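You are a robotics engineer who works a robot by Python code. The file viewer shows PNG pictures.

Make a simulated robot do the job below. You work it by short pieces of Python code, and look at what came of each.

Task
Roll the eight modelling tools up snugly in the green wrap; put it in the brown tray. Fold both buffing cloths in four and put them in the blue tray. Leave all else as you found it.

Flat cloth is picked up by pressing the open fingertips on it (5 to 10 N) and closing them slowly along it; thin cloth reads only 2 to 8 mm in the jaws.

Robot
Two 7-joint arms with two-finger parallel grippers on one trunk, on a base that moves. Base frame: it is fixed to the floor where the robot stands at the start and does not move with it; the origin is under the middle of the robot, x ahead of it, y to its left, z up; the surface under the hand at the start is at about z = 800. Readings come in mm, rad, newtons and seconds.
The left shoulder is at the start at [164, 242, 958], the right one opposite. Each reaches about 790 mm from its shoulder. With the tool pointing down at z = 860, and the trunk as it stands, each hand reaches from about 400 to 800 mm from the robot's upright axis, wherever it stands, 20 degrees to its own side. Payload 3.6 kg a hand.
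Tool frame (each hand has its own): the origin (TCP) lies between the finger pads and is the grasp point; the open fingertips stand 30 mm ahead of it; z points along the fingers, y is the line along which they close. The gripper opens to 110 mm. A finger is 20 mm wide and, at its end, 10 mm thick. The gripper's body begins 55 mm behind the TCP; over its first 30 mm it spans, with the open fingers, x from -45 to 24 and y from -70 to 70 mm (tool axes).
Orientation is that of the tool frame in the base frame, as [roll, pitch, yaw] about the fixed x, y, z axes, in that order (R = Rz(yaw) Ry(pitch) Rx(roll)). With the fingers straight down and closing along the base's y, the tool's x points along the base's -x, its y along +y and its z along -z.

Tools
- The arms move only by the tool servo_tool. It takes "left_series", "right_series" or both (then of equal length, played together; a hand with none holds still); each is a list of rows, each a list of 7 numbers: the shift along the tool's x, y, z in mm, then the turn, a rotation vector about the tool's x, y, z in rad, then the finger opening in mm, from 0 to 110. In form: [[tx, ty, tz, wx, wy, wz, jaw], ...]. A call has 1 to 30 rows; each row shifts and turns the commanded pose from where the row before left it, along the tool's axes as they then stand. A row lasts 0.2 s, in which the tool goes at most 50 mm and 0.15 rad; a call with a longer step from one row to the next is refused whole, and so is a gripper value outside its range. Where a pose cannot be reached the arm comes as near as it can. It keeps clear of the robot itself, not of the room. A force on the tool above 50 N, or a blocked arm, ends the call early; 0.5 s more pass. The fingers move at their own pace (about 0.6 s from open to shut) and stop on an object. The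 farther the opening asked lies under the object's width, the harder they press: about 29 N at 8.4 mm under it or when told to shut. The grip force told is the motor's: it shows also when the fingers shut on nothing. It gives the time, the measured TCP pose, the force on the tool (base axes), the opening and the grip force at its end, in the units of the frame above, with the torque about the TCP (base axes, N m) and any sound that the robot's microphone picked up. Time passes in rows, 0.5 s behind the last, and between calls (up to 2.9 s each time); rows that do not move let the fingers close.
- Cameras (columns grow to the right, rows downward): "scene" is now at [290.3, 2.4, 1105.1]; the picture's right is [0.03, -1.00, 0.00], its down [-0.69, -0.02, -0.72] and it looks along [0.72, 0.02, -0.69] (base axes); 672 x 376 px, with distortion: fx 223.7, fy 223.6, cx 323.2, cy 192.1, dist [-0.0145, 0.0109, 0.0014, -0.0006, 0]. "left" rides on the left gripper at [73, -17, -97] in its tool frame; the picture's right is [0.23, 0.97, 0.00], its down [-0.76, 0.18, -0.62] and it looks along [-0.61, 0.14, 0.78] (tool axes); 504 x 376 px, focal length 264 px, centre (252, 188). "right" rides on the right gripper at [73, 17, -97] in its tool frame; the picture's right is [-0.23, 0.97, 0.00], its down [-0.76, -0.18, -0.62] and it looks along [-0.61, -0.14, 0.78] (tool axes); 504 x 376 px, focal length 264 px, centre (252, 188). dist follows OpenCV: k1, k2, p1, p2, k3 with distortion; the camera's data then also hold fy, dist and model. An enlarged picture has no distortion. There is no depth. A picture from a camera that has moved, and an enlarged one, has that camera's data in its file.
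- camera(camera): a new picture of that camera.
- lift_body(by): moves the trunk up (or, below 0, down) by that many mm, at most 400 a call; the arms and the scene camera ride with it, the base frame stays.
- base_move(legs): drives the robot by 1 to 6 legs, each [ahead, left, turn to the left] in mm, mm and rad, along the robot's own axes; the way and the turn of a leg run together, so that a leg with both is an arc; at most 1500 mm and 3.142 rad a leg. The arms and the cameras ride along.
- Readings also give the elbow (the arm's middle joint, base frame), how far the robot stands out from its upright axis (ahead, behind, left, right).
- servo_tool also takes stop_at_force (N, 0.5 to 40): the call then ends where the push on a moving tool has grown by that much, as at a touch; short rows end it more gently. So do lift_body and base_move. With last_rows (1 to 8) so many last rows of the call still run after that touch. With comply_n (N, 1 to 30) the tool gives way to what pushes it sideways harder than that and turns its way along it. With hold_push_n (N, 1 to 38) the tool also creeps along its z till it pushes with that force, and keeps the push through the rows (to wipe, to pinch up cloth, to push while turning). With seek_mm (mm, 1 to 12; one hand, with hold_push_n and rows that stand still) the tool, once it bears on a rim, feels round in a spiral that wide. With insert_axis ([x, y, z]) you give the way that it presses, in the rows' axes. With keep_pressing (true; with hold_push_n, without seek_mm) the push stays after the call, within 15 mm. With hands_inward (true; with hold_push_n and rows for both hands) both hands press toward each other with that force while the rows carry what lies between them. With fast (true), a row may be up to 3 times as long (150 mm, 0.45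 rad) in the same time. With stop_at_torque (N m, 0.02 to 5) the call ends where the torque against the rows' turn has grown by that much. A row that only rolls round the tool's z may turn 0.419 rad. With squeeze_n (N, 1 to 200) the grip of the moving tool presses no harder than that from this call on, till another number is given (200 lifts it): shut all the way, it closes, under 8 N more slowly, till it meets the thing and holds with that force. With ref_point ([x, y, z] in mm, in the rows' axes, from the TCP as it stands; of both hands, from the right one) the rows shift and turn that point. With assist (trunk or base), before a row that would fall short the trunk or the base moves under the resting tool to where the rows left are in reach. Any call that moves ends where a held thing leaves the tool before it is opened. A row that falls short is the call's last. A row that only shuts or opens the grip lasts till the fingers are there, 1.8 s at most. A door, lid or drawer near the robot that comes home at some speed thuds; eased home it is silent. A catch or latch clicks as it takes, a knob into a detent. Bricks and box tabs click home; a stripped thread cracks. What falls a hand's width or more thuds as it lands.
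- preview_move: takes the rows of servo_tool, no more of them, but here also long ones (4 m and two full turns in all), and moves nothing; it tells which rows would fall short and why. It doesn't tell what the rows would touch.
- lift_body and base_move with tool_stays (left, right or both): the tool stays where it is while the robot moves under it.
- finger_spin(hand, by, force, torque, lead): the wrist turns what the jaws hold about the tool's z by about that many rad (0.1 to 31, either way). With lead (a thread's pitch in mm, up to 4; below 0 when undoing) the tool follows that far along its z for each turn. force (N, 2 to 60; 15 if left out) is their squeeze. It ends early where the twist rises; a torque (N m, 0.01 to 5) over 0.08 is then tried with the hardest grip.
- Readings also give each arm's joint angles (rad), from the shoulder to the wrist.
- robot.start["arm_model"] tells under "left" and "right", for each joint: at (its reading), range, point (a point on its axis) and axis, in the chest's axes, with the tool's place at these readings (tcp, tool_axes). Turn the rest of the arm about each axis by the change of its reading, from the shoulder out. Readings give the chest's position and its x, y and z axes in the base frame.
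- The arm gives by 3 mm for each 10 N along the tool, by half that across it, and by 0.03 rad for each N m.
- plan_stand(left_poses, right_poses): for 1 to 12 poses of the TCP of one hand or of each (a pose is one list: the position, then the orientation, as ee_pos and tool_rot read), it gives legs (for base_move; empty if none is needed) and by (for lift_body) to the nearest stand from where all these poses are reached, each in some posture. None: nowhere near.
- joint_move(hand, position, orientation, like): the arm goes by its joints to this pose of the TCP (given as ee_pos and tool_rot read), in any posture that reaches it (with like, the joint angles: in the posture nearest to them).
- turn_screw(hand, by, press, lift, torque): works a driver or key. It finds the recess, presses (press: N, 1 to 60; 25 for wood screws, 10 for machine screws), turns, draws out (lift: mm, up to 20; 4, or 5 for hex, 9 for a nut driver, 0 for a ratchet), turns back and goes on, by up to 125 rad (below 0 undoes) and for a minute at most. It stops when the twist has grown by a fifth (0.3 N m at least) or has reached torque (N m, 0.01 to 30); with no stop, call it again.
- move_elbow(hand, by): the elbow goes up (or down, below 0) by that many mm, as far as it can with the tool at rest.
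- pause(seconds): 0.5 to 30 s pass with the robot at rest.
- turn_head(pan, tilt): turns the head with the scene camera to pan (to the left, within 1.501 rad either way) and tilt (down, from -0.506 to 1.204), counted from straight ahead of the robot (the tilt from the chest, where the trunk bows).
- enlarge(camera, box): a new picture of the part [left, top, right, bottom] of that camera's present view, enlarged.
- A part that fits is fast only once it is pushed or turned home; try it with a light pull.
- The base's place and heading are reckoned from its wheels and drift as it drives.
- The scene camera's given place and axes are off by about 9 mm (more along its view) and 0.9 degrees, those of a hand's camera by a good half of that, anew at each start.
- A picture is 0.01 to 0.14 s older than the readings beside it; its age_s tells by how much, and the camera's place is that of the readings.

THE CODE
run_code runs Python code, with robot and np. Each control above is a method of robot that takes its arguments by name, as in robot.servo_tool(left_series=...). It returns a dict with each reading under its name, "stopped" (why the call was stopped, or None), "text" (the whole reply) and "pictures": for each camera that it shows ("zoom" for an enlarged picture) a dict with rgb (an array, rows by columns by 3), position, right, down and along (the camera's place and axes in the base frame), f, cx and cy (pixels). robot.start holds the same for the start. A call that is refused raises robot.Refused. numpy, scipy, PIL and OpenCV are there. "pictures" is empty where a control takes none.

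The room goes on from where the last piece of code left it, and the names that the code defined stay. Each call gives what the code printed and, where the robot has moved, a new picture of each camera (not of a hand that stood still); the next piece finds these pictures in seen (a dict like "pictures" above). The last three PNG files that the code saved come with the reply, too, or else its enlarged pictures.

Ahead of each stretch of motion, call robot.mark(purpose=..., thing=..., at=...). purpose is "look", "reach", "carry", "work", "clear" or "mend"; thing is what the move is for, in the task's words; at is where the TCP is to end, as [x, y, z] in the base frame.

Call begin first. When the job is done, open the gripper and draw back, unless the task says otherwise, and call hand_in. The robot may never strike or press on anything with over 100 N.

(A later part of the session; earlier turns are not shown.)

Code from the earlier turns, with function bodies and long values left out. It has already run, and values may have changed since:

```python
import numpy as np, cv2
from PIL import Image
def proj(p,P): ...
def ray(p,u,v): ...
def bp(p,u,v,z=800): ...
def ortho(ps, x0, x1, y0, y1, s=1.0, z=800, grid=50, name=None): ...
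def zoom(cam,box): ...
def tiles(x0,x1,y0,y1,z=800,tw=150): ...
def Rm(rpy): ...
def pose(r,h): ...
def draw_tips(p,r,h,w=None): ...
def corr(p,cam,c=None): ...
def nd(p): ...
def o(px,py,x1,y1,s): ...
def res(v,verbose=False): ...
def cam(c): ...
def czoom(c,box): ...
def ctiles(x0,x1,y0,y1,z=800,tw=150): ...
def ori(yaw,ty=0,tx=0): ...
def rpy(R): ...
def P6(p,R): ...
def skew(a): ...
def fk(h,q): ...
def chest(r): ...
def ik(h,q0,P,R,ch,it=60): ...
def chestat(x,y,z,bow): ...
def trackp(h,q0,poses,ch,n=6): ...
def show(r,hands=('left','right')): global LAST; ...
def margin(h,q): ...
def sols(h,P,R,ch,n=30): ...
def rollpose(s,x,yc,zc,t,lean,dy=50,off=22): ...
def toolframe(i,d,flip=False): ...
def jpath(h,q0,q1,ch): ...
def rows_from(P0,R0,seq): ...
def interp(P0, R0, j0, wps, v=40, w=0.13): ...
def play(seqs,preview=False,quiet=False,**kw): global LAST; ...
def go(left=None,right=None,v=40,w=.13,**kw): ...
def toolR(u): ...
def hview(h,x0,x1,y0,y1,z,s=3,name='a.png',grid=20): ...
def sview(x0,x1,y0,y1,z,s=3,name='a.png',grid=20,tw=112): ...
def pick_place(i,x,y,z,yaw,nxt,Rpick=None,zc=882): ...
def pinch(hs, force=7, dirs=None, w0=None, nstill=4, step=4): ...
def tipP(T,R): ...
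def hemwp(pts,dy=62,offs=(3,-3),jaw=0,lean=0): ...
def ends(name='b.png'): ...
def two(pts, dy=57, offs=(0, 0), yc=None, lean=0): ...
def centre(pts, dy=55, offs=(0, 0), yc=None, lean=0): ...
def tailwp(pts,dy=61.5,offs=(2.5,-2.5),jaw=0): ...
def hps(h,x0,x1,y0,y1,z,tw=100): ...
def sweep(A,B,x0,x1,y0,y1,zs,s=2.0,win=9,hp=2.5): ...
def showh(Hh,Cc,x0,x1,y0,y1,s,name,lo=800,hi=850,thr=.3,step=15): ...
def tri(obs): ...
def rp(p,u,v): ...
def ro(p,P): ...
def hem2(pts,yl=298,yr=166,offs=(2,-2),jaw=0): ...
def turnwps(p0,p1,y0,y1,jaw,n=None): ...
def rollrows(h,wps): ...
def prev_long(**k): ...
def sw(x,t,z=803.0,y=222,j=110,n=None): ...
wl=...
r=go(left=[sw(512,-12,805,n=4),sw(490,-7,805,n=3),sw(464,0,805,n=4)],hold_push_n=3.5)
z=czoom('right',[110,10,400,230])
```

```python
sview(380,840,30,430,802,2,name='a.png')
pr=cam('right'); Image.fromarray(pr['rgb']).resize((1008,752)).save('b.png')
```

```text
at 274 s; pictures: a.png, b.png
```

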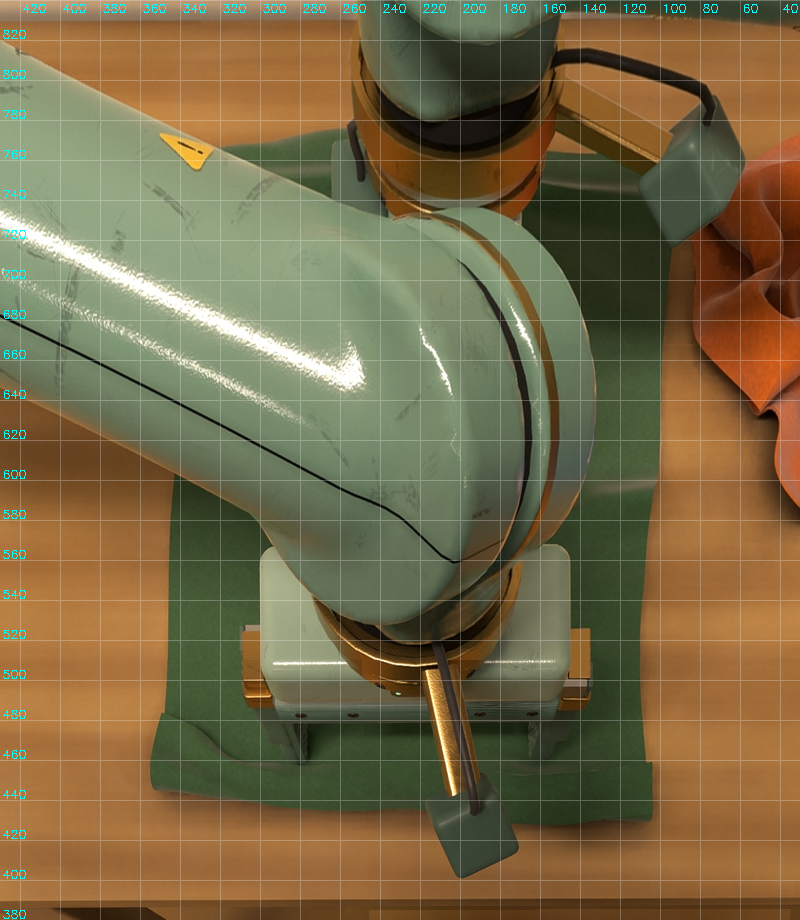

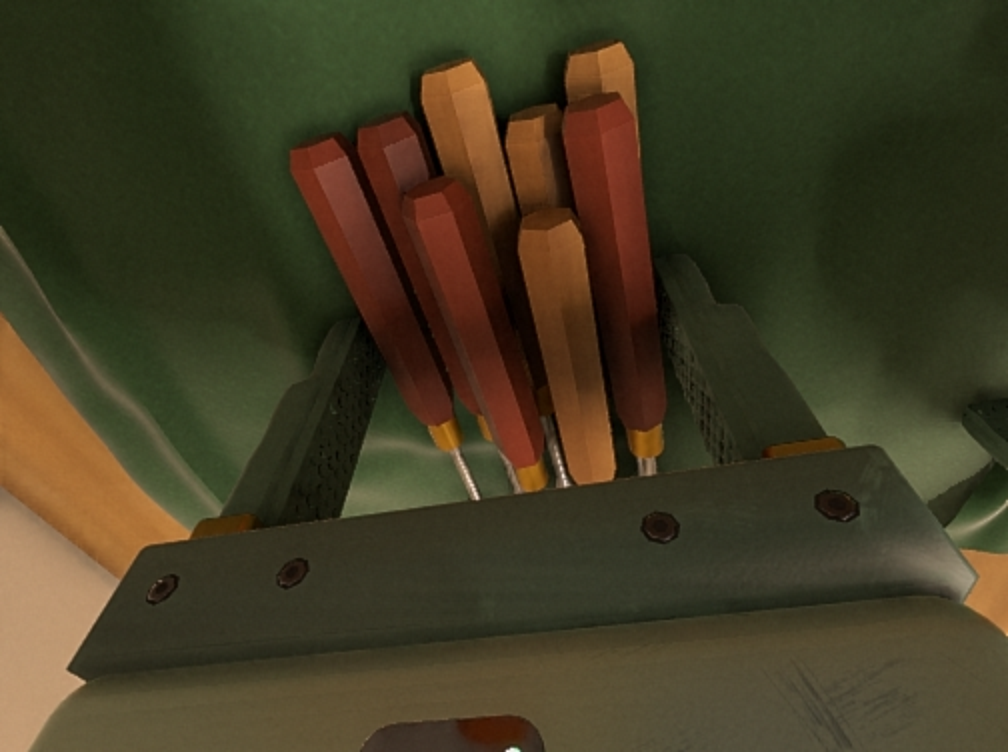

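```python
robot.mark(purpose='work',thing='green wrap',at=[412,222,834])
r=go(left=[sw(450,4,803.3,n=2),sw(430,12,803.3,n=3),sw(400,22,803.3,n=4)],hold_push_n=2.5)
show(r,['right'])
sview(380,640,60,400,802,2.5,name='a.png')
```

```text
t=276.1 stopped=None
 left: p=[412.3, 222.7, 838.0] rot=[3.134, -0.393, 3.141] w=110.0 ff=0.0 F=[0.1, -1.1, 1.3] q=[1.628, 0.255, -1.796, 2.033, 2.182, -1.585, 2.204] left joints allow a turn about the tool's z of: [5.934, -1.745]
t=276.1 stopped=None
 right: p=[625.1, 205.4, 831.6] rot=[3.121, 0.0, -1.574] w=83.6 ff=0.1 F=[-1.5, -0.8, 8.3] q=[1.573, 0.19, -1.614, 1.482, 1.948, -1.78, 0.286] left joints allow a turn about the tool's z of: [5.934, -1.745]
at 276 s; pictures: scene, left, a.png
```

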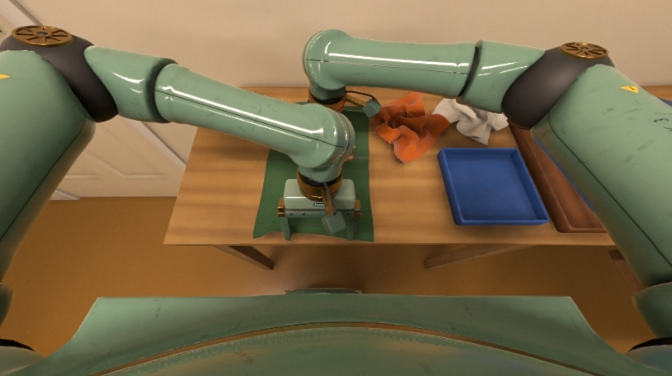

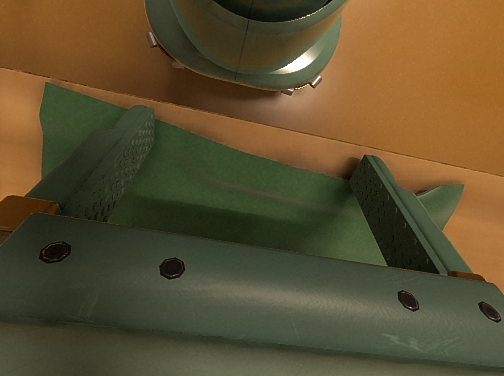

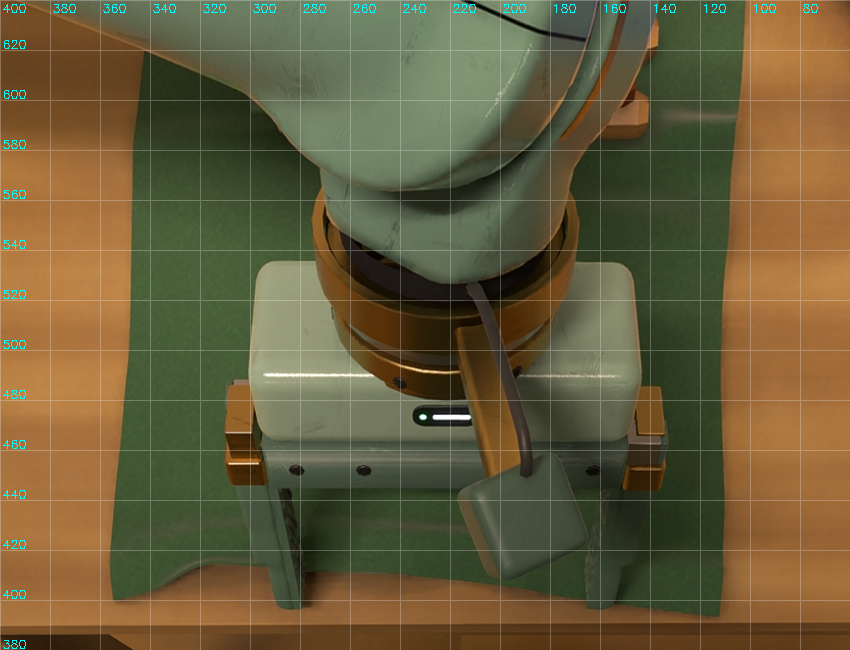

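```python
wl=[([440,240,875],ori(172,14),90),([520,305,895],ori(140,4),60),([620,335,900],ori(112),40),([715,315,880],ori(92),27),([747,298,846],ori(90),27)]
r=go(left=wl,preview=True)
robot.mark(purpose='reach',thing='green wrap',at=[747,298,833])
r=go(left=wl)
hview('left',700,810,220,370,803,5,name='a.png',grid=10)
```

```text
every row is in reach
t=280.5 stopped=None
 left: p=[746.8, 298.4, 844.4] rot=[-3.138, 0.002, 1.569] w=26.4 ff=0.1 F=[0.1, -0.1, 0.1] q=[1.496, 0.188, -1.321, 1.005, 1.859, -1.925, -0.168] left joints allow a turn about the tool's z of: [2.793, -3.316]
at 281 s; pictures: scene, left, a.png
```

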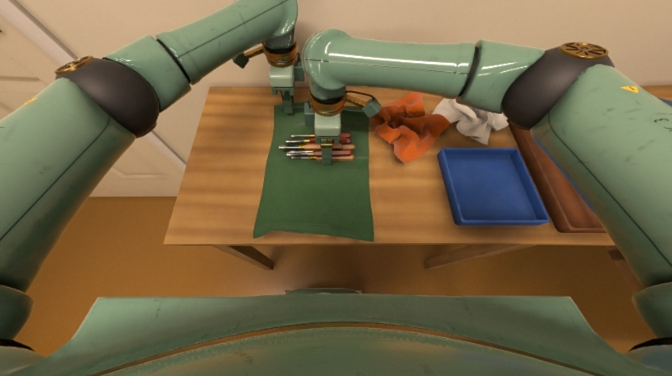

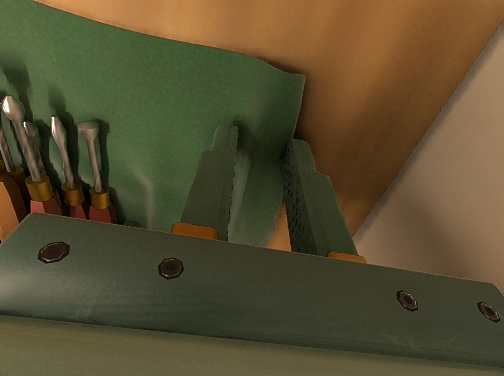

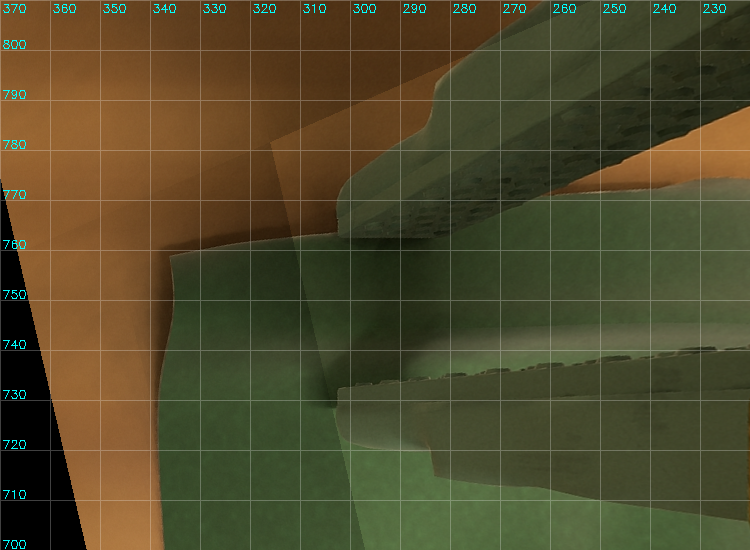

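```python
r=go(left=[([743,298,834.5],ori(90),26,2)],quiet=True)
r=pinch(['left'],force=7,dirs={'left':[-1,0,0]})
robot.mark(purpose='work',thing='modelling tools',at=[615,205,835])
r=go(right=[([624.5,205,835],ori(-90,0),84,2),([615.5,205,835],ori(-90,0),66,5),(None,None,66,2)],squeeze_n=15)
z=czoom('right',[110,10,400,230]); Image.fromarray(z['rgb']).save('b.png')
sview(380,840,30,430,802,2,name='a.png')
```

```text
t=284.2 stopped=None
 left: p=[732.1, 296.9, 833.6] rot=[3.134, 0.0, 1.572] w=1.8 ff=29.4 F=[1.9, 0.1, 6.8] q=[1.466, 0.227, -1.335, 1.107, 1.836, -1.908, -0.112] left joints allow a turn about the tool's z of: [2.793, -3.142]
t=286.1 stopped=None
 right: p=[615.1, 204.6, 832.8] rot=[3.129, 0.002, -1.574] w=65.8 ff=0.3 F=[0.4, 0.6, 0.9] q=[1.576, 0.208, -1.625, 1.539, 1.937, -1.775, 0.326] right joints allow a turn about the tool's z of: [3.316, -3.491]
at 286 s; pictures: scene, right, left, b.png, a.png
```

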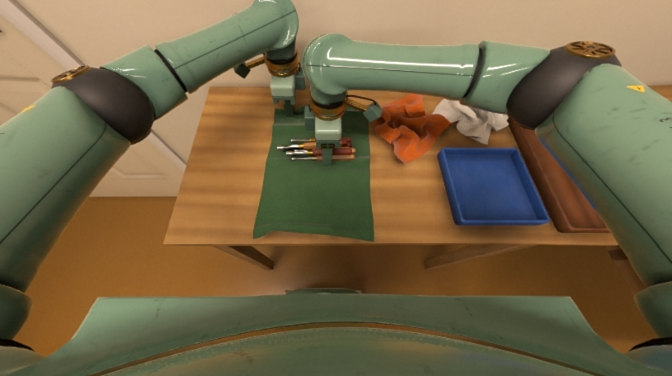

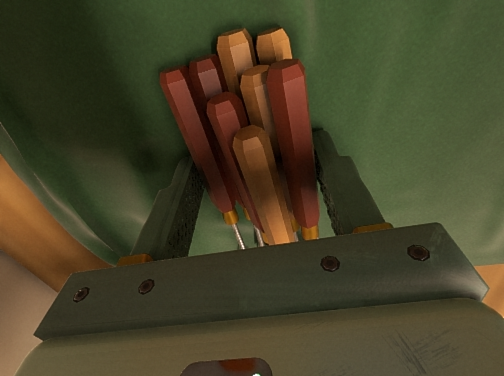

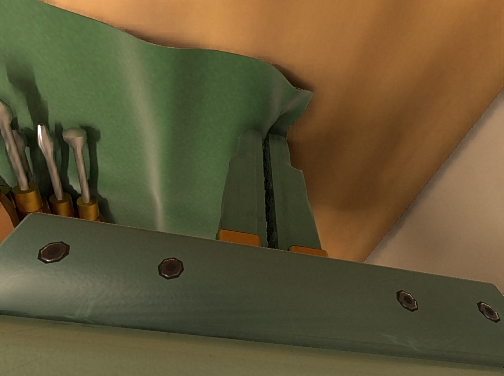

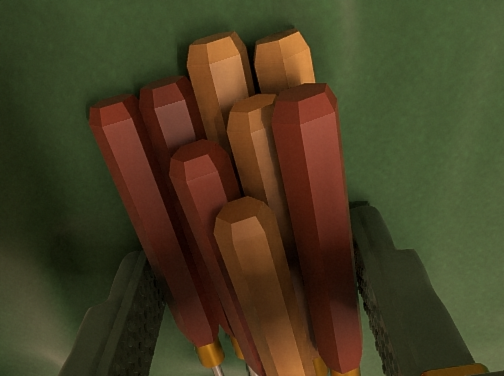

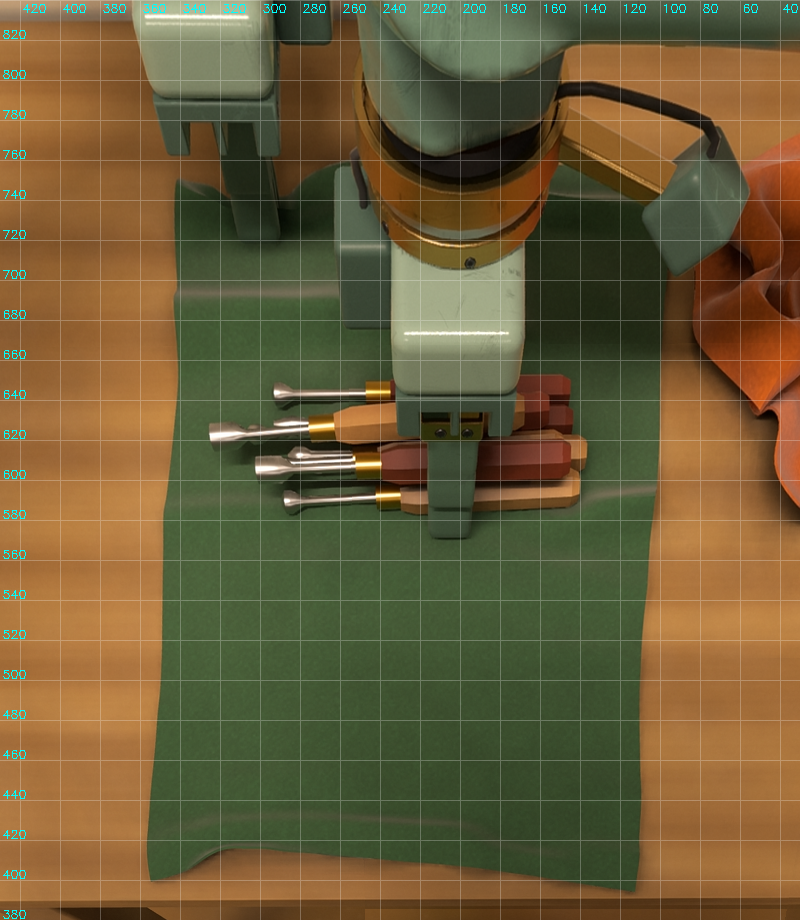

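```python
robot.mark(purpose='reach',thing='green wrap',at=[740,166,832])
r=go(right=[([615,205,834],ori(-90),73,2),([615,203,858],None,76,2),([622,192,888],None,70,2),([690,168,885],None,40,2),([738,166,848],ori(-90),26,2)],squeeze_n=200)
hview('right',690,800,90,240,803,5,name='a.png',grid=10)
sview(540,800,60,400,812,2.5,name='b.png')
```

```text
t=288.6 stopped=None
 right: p=[737.4, 166.3, 847.5] rot=[3.133, 0.0, -1.567] w=26.4 ff=0.0 F=[-0.7, 0.5, 0.6] q=[1.588, 0.089, -1.504, 0.942, 1.963, -1.819, -0.152] right joints allow a turn about the tool's z of: [3.491, -2.793]
at 289 s; pictures: scene, right, a.png, b.png
```

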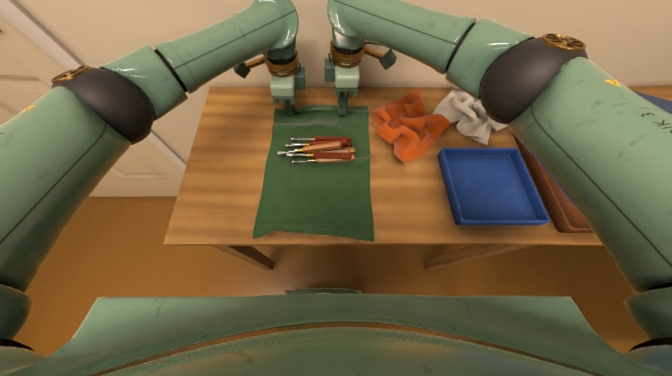

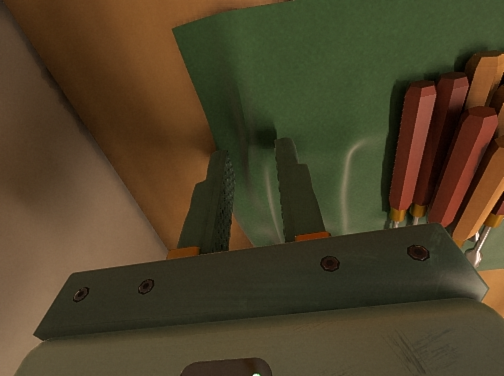

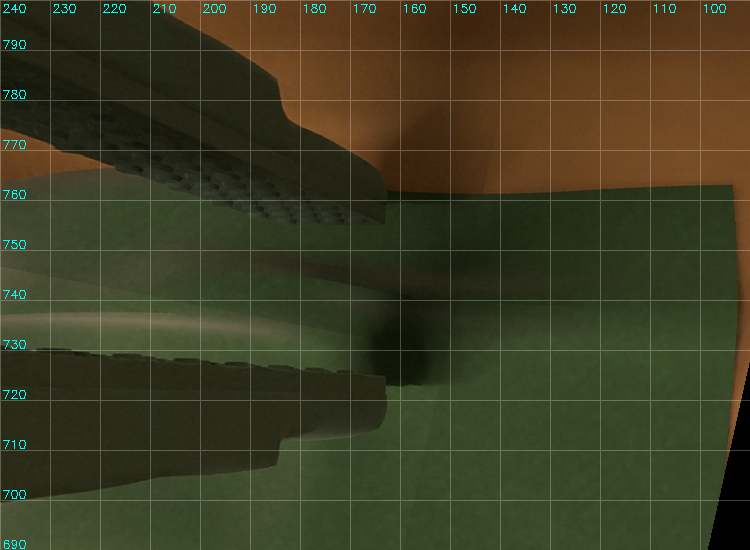

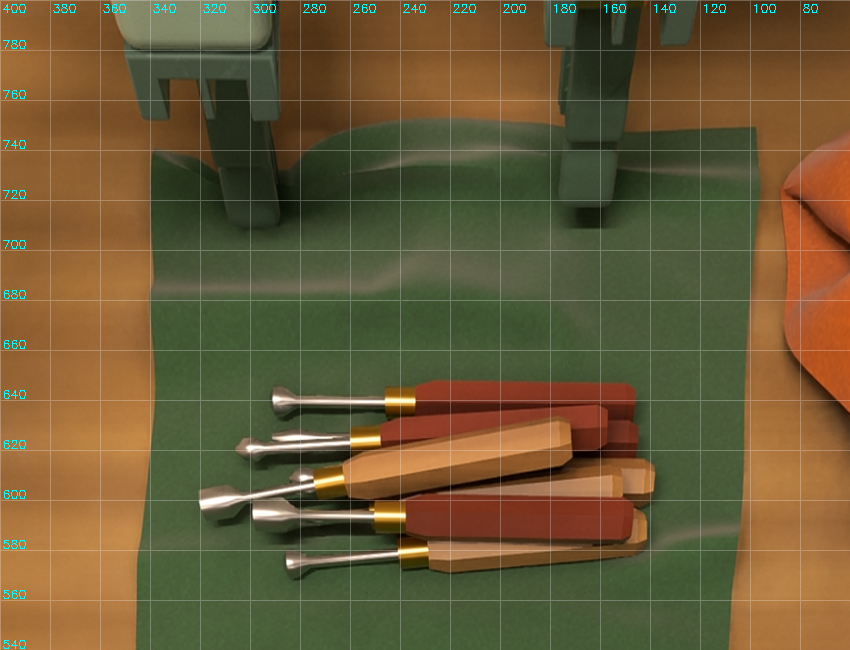

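```python
r=go(right=[([741,166,833.5],ori(-90),26,2)],quiet=True)
r=pinch(['right'],force=7,dirs={'right':[-1,0,0]})
if r['right_width']>1.0:
    robot.mark(purpose='work',thing='green wrap',at=[563,232,873])
    W=hem2([(727,818,0,2),(719,840,-3,2),(703,861,-8,2),(678,877,-14,2),(650,882,-20,2),(614,873,-30,3),(592,858,-40,3),(583,852,-45,2)],yl=297,yr=166,offs=(0,0))
    go(**W,preview=True)
    r=go(**W)
    ends('b.png')
    sview(500,780,60,400,825,2.5,name='a.png')
```

```text
t=292.0 stopped=None
 right: p=[731.2, 166.3, 831.1] rot=[-3.13, -0.002, -1.571] w=5.0 ff=6.2 F=[0.8, 1.4, 5.4] q=[1.557, 0.112, -1.515, 1.002, 1.908, -1.773, -0.127] right joints allow a turn about the tool's z of: [3.491, -2.793]
every row is in reach
t=296.7 stopped=None
 left: p=[561.6, 298.0, 871.7] rot=[2.36, 0.0, 1.571] w=1.8 ff=28.6 F=[0.3, 1.0, -2.3] q=[1.417, 0.518, -1.707, 2.368, 1.166, -2.239, 1.011]
 right: p=[561.9, 165.8, 870.5] rot=[-2.363, -0.004, -1.573] w=2.2 ff=28.7 F=[-0.2, 0.4, 0.7] q=[1.66, 0.298, -1.913, 2.262, 1.279, -2.135, 1.206] left joints allow a turn about the tool's z of: [4.538, -3.491] right joints allow a turn about the tool's z of: [3.316, -4.712]
at 297 s; pictures: scene, right, left, b.png, a.png
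```

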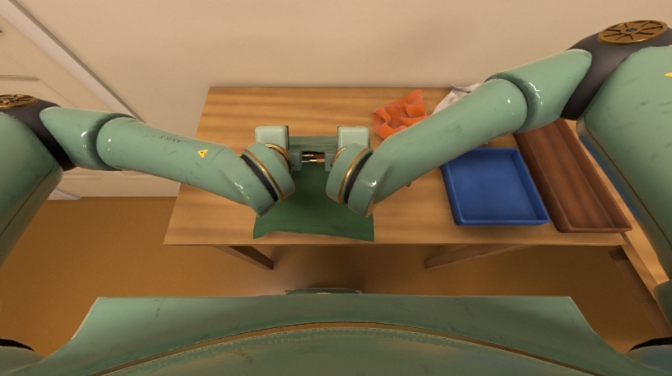

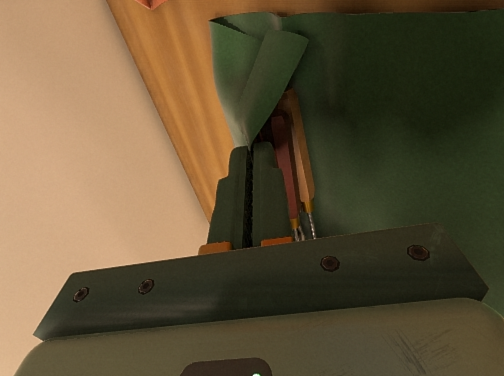

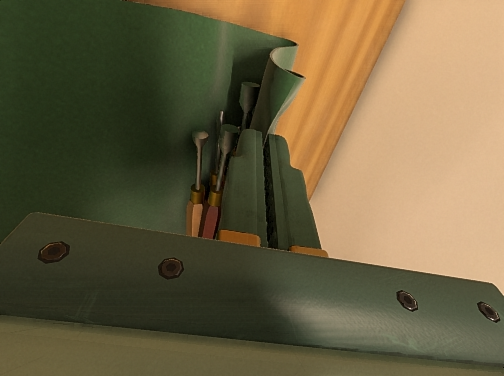

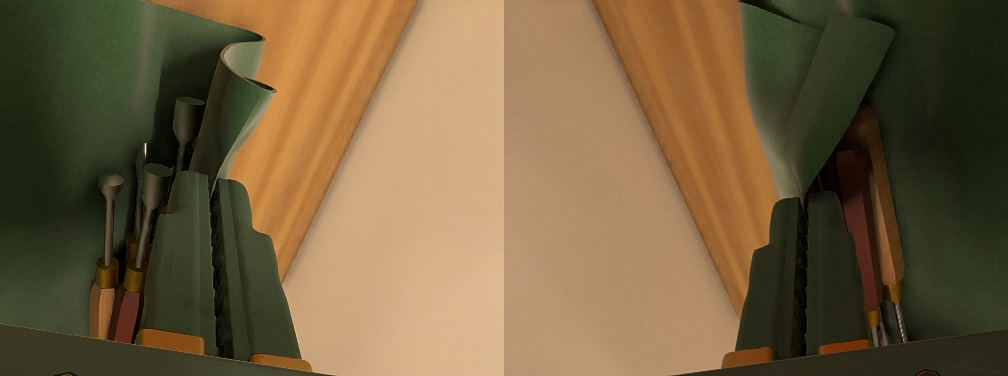

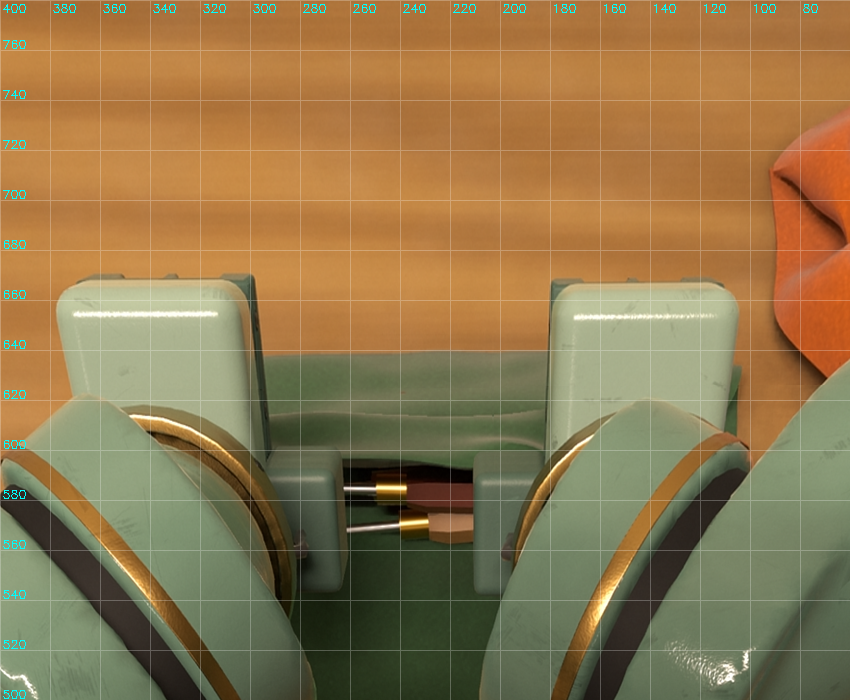

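```python
robot.mark(purpose='clear',thing='green wrap',at=[470,232,875])
def hem3(pts,yl=297,yr=166):
    return {h:[(tipP([x,y,z+.7*s],ori(90*s,t)),ori(90*s,t),j,n) for x,z,t,j,n in pts] for h,s,y in(('left',1,yl),('right',-1,yr))}
W=hem3([(577,843,-50,0,2),(577,844,-50,15,2),(562,842,-48,18,2),(535,842,-35,22,2),(490,842,-15,26,3),(445,830,0,26,2)])
go(**W,preview=True)
r=go(**W)
sview(380,720,60,400,803,2.5,name='a.png')
zl=czoom('left',[0,60,260,300]); zr=czoom('right',[0,60,260,300])
Image.fromarray(np.hstack([cam('left')['rgb'],cam('right')['rgb']])).save('b.png')
```

```text
every row is in reach
t=300.4 stopped=None
 left: p=[445.4, 296.7, 860.3] rot=[3.14, -0.003, 1.569] w=26.0 ff=0.0 F=[-0.1, 0.2, 0.2] q=[1.407, 0.517, -1.511, 2.368, 1.983, -2.126, 0.981]
 right: p=[445.1, 166.3, 858.8] rot=[-3.137, 0.005, -1.573] w=26.4 ff=0.1 F=[0.3, 0.8, 0.3] q=[1.592, 0.36, -1.682, 2.276, 1.913, -1.88, 0.958] left joints allow a turn about the tool's z of: [4.363, -2.094] right joints allow a turn about the tool's z of: [2.094, -4.363]
at 300 s; pictures: scene, right, left, a.png, b.png
```

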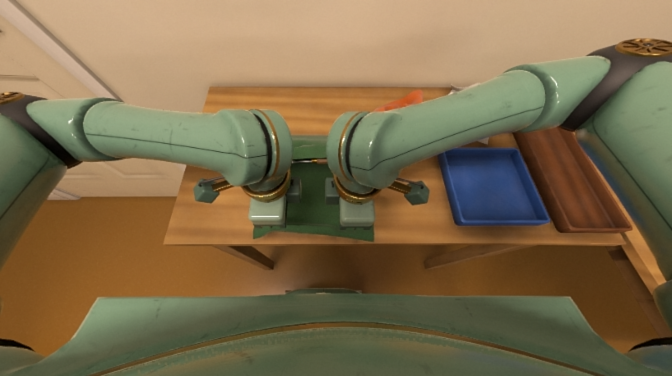

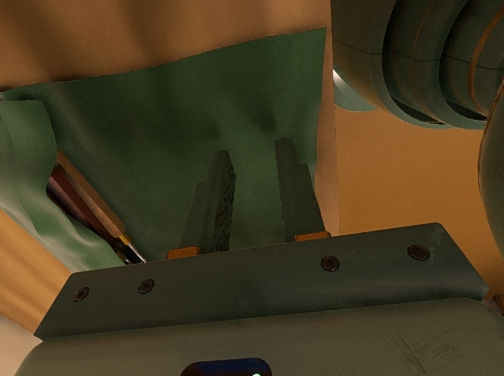

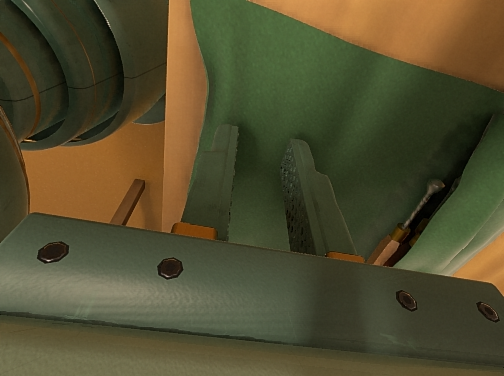

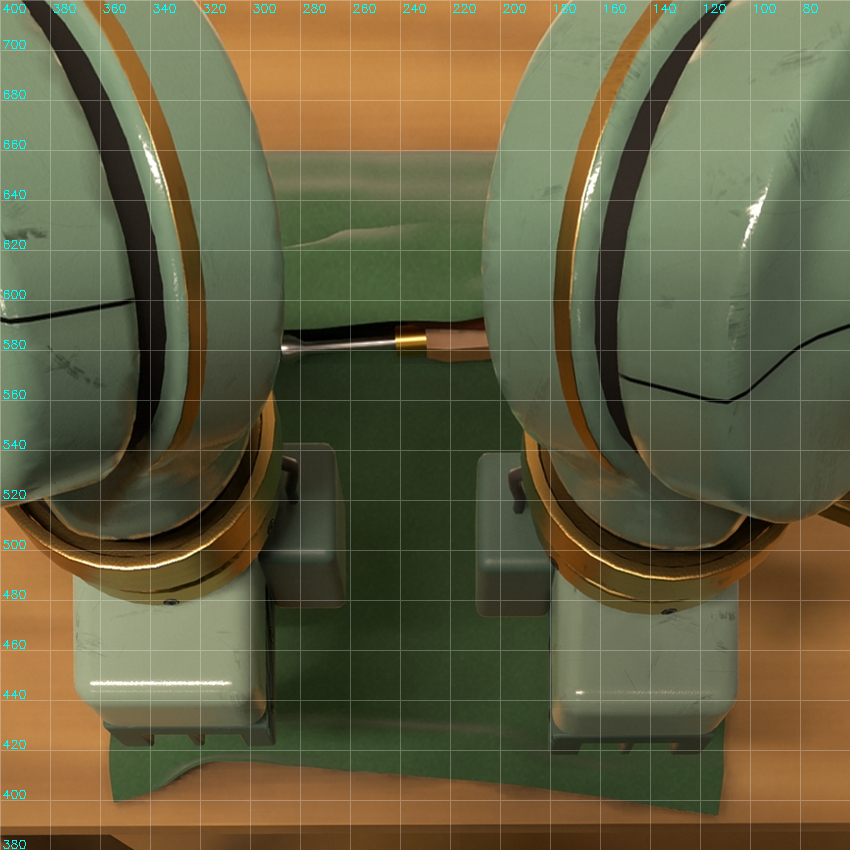

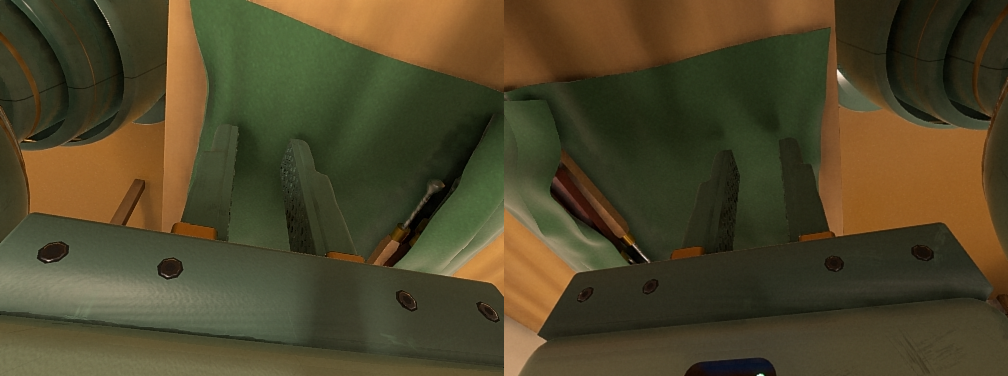

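```python
a=hview('left',380,480,240,370,803,4,name='a.png',grid=10)
b=hview('right',380,480,100,230,803,4,name='b.png',grid=10)
Image.fromarray(np.hstack([np.array(Image.open('a.png')),np.array(Image.open('b.png'))])).save('a.png')
zl=czoom('left',[330,100,504,290]); zr=czoom('right',[0,80,190,290])
h=min(zl['rgb'].shape[0],zr['rgb'].shape[0])
Image.fromarray(np.hstack([zl['rgb'][:h],zr['rgb'][:h]])).save('b.png')
```

```text
at 300 s; pictures: a.png, b.png
```

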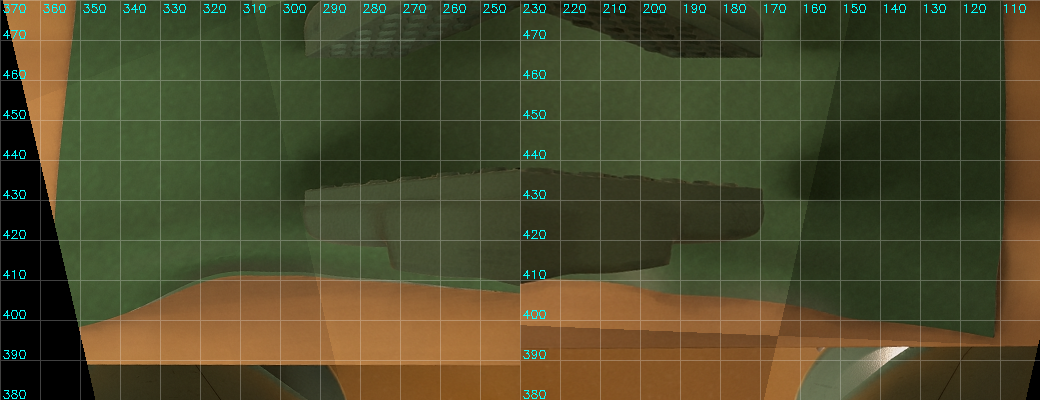

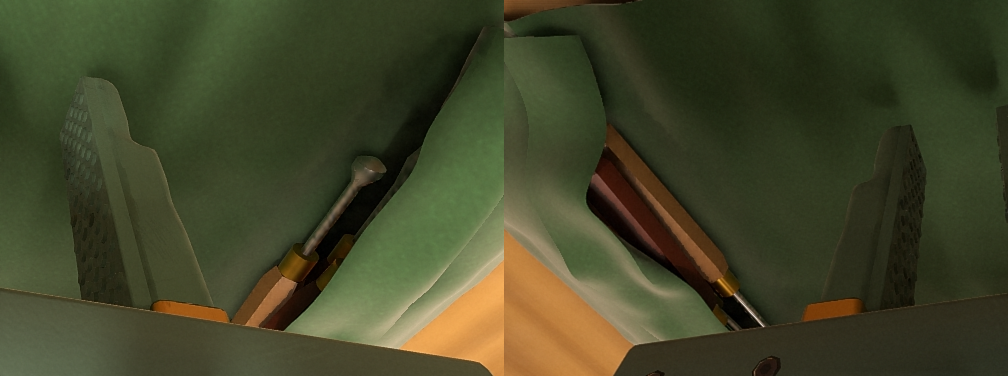

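```python
robot.mark(purpose='reach',thing='green wrap',at=[427,232,833])
r=go(left=[([431,297,846],ori(90),26,1),([430,297,835],ori(90),26,2)],right=[([426,166,845],ori(-90),26,1),([424,166,833.5],ori(-90),26,2)],quiet=True)
r=pinch(['left','right'],force=7,dirs={'left':[1,0,0],'right':[1,0,0]})
r=robot.pause(seconds=0.5); show(r)
Image.fromarray(np.hstack([cam('left')['rgb'],cam('right')['rgb']])).save('b.png')
```

```text
t=304.2 stopped=None
 left: p=[439.7, 296.8, 833.1] rot=[-3.135, 0.006, 1.576] w=2.0 ff=28.9 F=[-2.1, 0.2, 7.3] q=[1.306, 0.529, -1.522, 2.351, 1.876, -2.117, 0.944]
 right: p=[434.5, 165.6, 831.9] rot=[3.138, 0.002, -1.569] w=1.8 ff=29.2 F=[-2.0, 0.2, 4.6] q=[1.529, 0.354, -1.731, 2.267, 1.824, -1.859, 0.953] left joints allow a turn about the tool's z of: [4.189, -2.094] right joints allow a turn about the tool's z of: [2.094, -4.363]
t=304.7 stopped=None
 left: p=[439.7, 296.8, 833.1] rot=[-3.135, 0.006, 1.576] w=2.0 ff=28.8 F=[-1.9, 0.4, 7.2] q=[1.306, 0.529, -1.522, 2.351, 1.874, -2.117, 0.944]
 right: p=[434.6, 165.6, 831.9] rot=[3.138, 0.002, -1.569] w=1.8 ff=29.2 F=[-2.0, 0.3, 4.4] q=[1.527, 0.354, -1.731, 2.267, 1.824, -1.859, 0.953]
at 305 s; pictures: scene, right, left, b.png
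```

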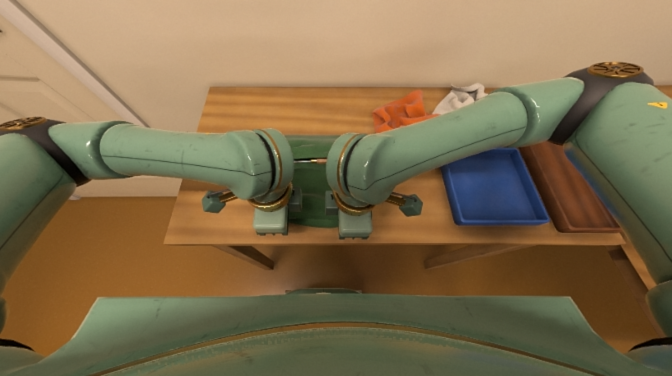

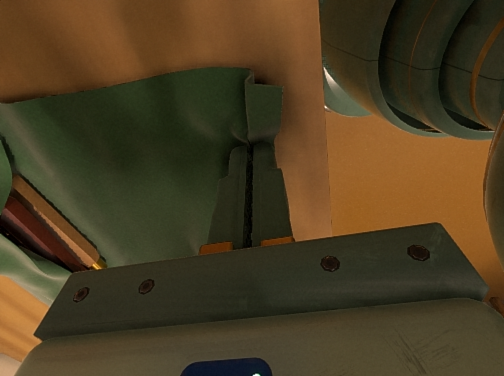

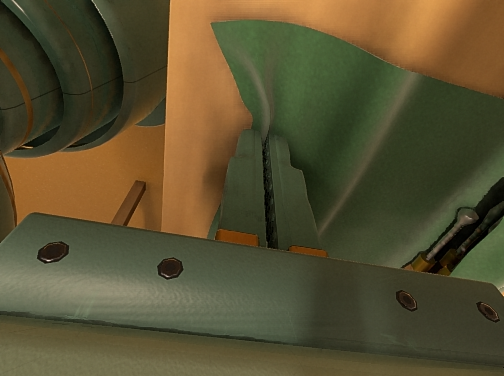

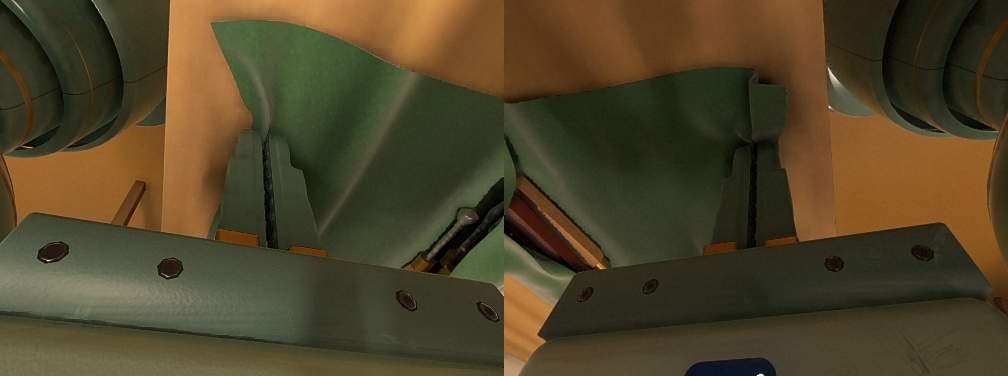

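```python
robot.mark(purpose='work',thing='green wrap',at=[668,232,927])
W=hem3([(439,826,0,0,2),(451,861,0,0,2),(479,900,0,0,2),(521,930,0,0,2),(574,942,2,0,3),(607,939,5,0,2),(634,927,8,0,2),(665,900,12,0,3)])
go(**W,preview=True)
r=go(**W)
sview(500,760,60,400,820,2.5,name='a.png')
Image.fromarray(np.hstack([czoom('left',[0,40,300,264])['rgb'],czoom('right',[204,40,504,264])['rgb']])).save('b.png')
```

```text
every row is in reach
t=308.8 stopped=None
 left: p=[672.2, 295.9, 929.0] rot=[-2.939, -0.002, 1.568] w=2.0 ff=28.9 F=[-0.2, -1.1, 0.7] q=[1.597, 0.293, -1.286, 1.307, 2.391, -2.36, 0.318]
 right: p=[671.4, 166.8, 927.2] rot=[2.934, -0.005, -1.569] w=1.8 ff=28.6 F=[-0.1, 0.6, 0.5] q=[1.726, 0.187, -1.503, 1.204, 2.407, -2.129, 0.19] left joints allow a turn about the tool's z of: [3.665, -3.316] right joints allow a turn about the tool's z of: [3.316, -3.665]
at 309 s; pictures: scene, right, left, a.png, b.png
```

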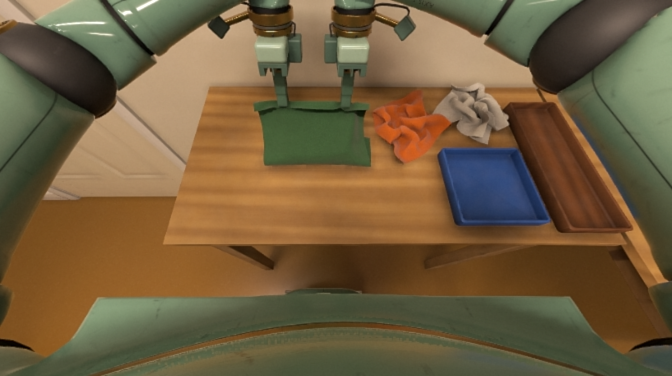

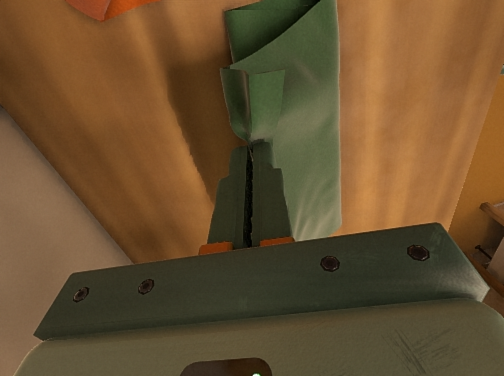

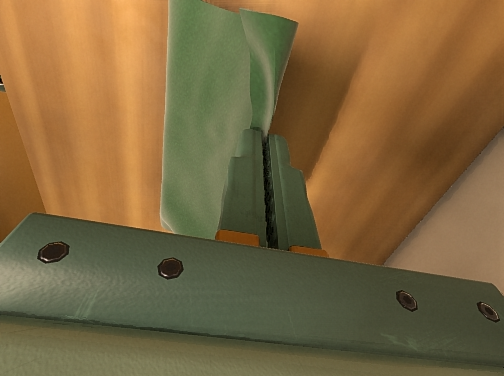

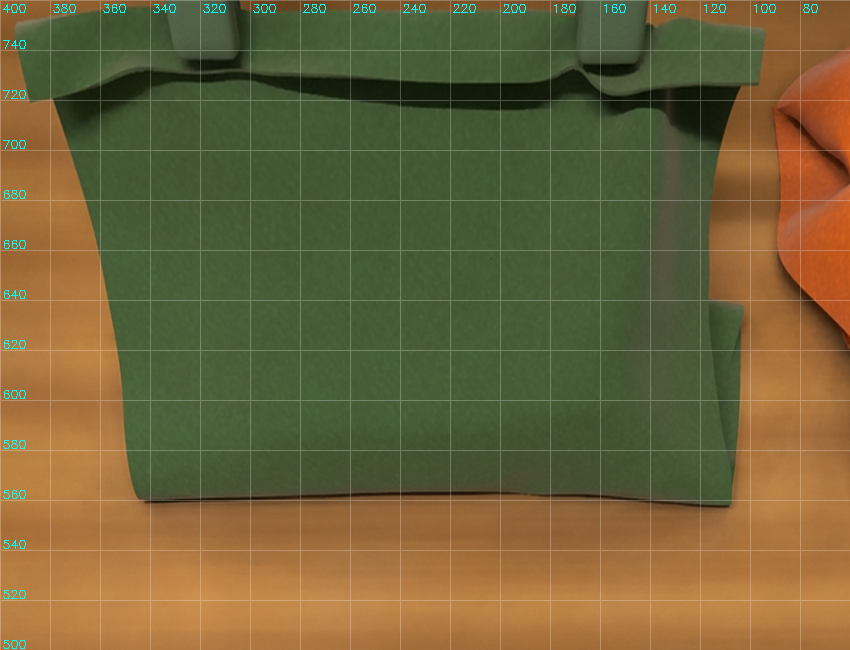

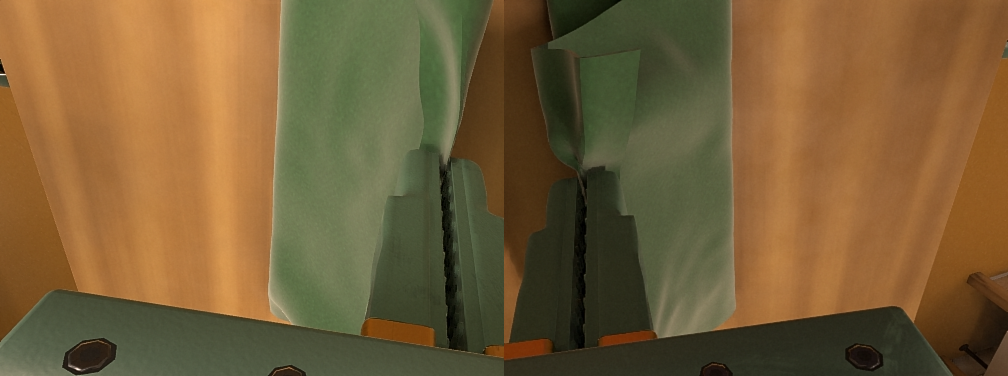

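```python
robot.mark(purpose='work',thing='green wrap',at=[683,232,836])
W=hem3([(683,877,15,0,2),(689,849,17,0,2),(685,824,18,0,2),(674,808,18,0,3)])
r=go(**W)
sview(520,740,60,400,815,2.5,name='a.png')
Image.fromarray(np.hstack([czoom('left',[0,0,336,250])['rgb'],czoom('right',[168,0,504,250])['rgb']])).save('b.png')
```

```text
t=311.2 stopped=None
 left: p=[682.7, 297.5, 837.7] rot=[-2.827, 0.001, 1.569] w=2.0 ff=28.8 F=[-0.1, -3.5, 1.7] q=[1.429, 0.187, -1.25, 1.03, 2.211, -2.295, 0.08]
 right: p=[683.3, 166.1, 836.8] rot=[2.833, 0.007, -1.569] w=1.8 ff=29.4 F=[0.1, 3.1, 0.6] q=[1.546, 0.079, -1.485, 0.911, 2.283, -2.077, -0.037] left joints allow a turn about the tool's z of: [3.316, -3.491] right joints allow a turn about the tool's z of: [3.316, -3.316]
at 311 s; pictures: scene, right, left, a.png, b.png
```

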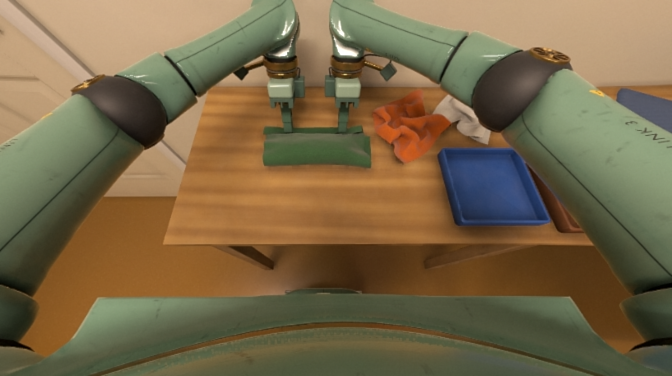

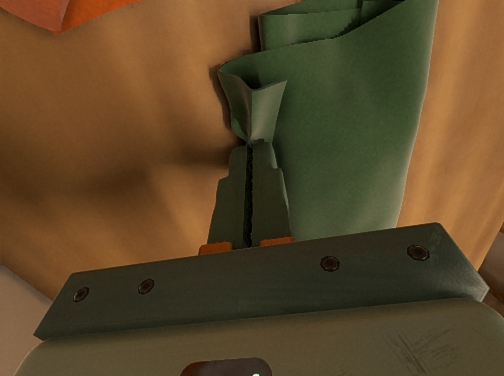

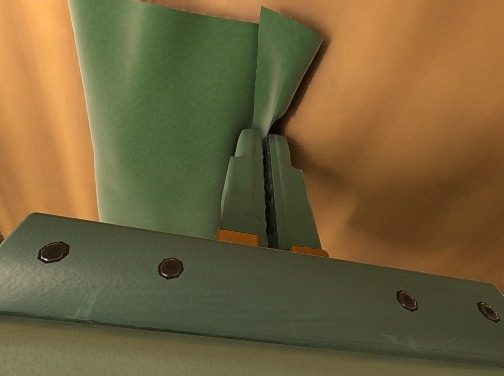

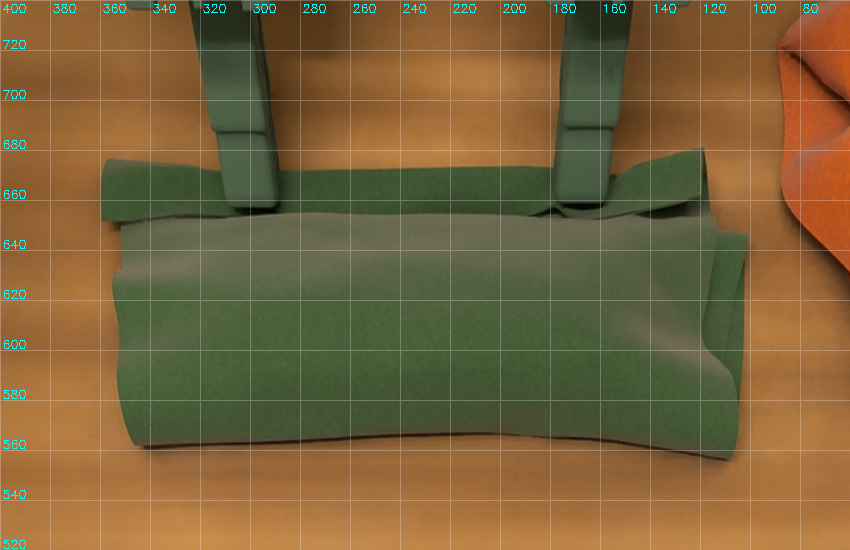

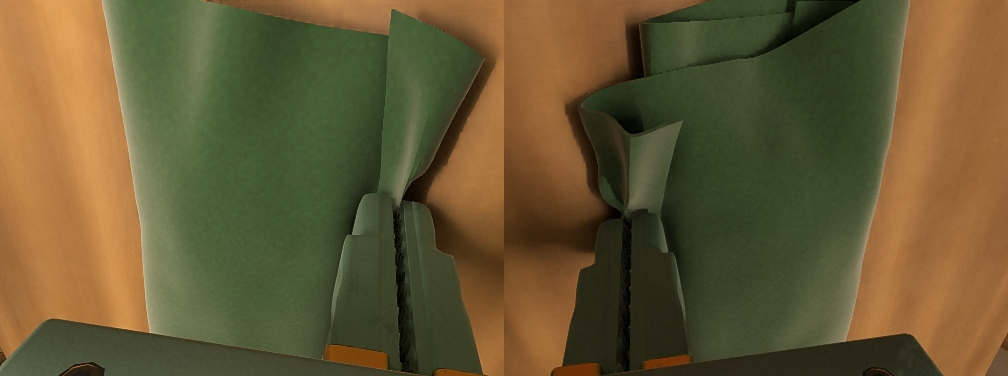

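```python
robot.mark(purpose='clear',thing='green wrap',at=[610,203,890])
W=hem3([(681,808.5,9,14,2),(696,807,2,18,2),(716,807,0,20,2)])
W['right']+=[([712,175,865],ori(-90),50,2),([670,195,893],ori(-90),90,2),([610,203,888],ori(-90),104,2)]
W['left']+=[([712,305,865],ori(90),22,2),([670,345,895],ori(90),26,2),([620,375,905],ori(90),30,2)]
r=go(**W)
sview(520,740,60,400,815,2.5,name='a.png')
Image.fromarray(np.hstack([czoom('left',[90,90,426,340])['rgb'],czoom('right',[84,0,420,250])['rgb']])).save('b.png')
```

```text
t=314.4 stopped=None
 left: p=[619.7, 375.2, 905.4] rot=[3.14, -0.005, 1.569] w=31.2 ff=0.0 F=[0.0, 0.0, 0.1] q=[1.45, 0.656, -1.23, 1.862, 2.138, -2.215, 0.354]
 right: p=[610.1, 203.5, 888.2] rot=[3.135, -0.007, -1.572] w=104.0 ff=0.0 F=[-0.3, 0.5, 0.9] q=[1.658, 0.225, -1.557, 1.613, 2.072, -1.909, 0.431] left joints allow a turn about the tool's z of: [3.665, -3.316] right joints allow a turn about the tool's z of: [3.316, -3.84]
at 314 s; pictures: scene, right, left, a.png, b.png
```

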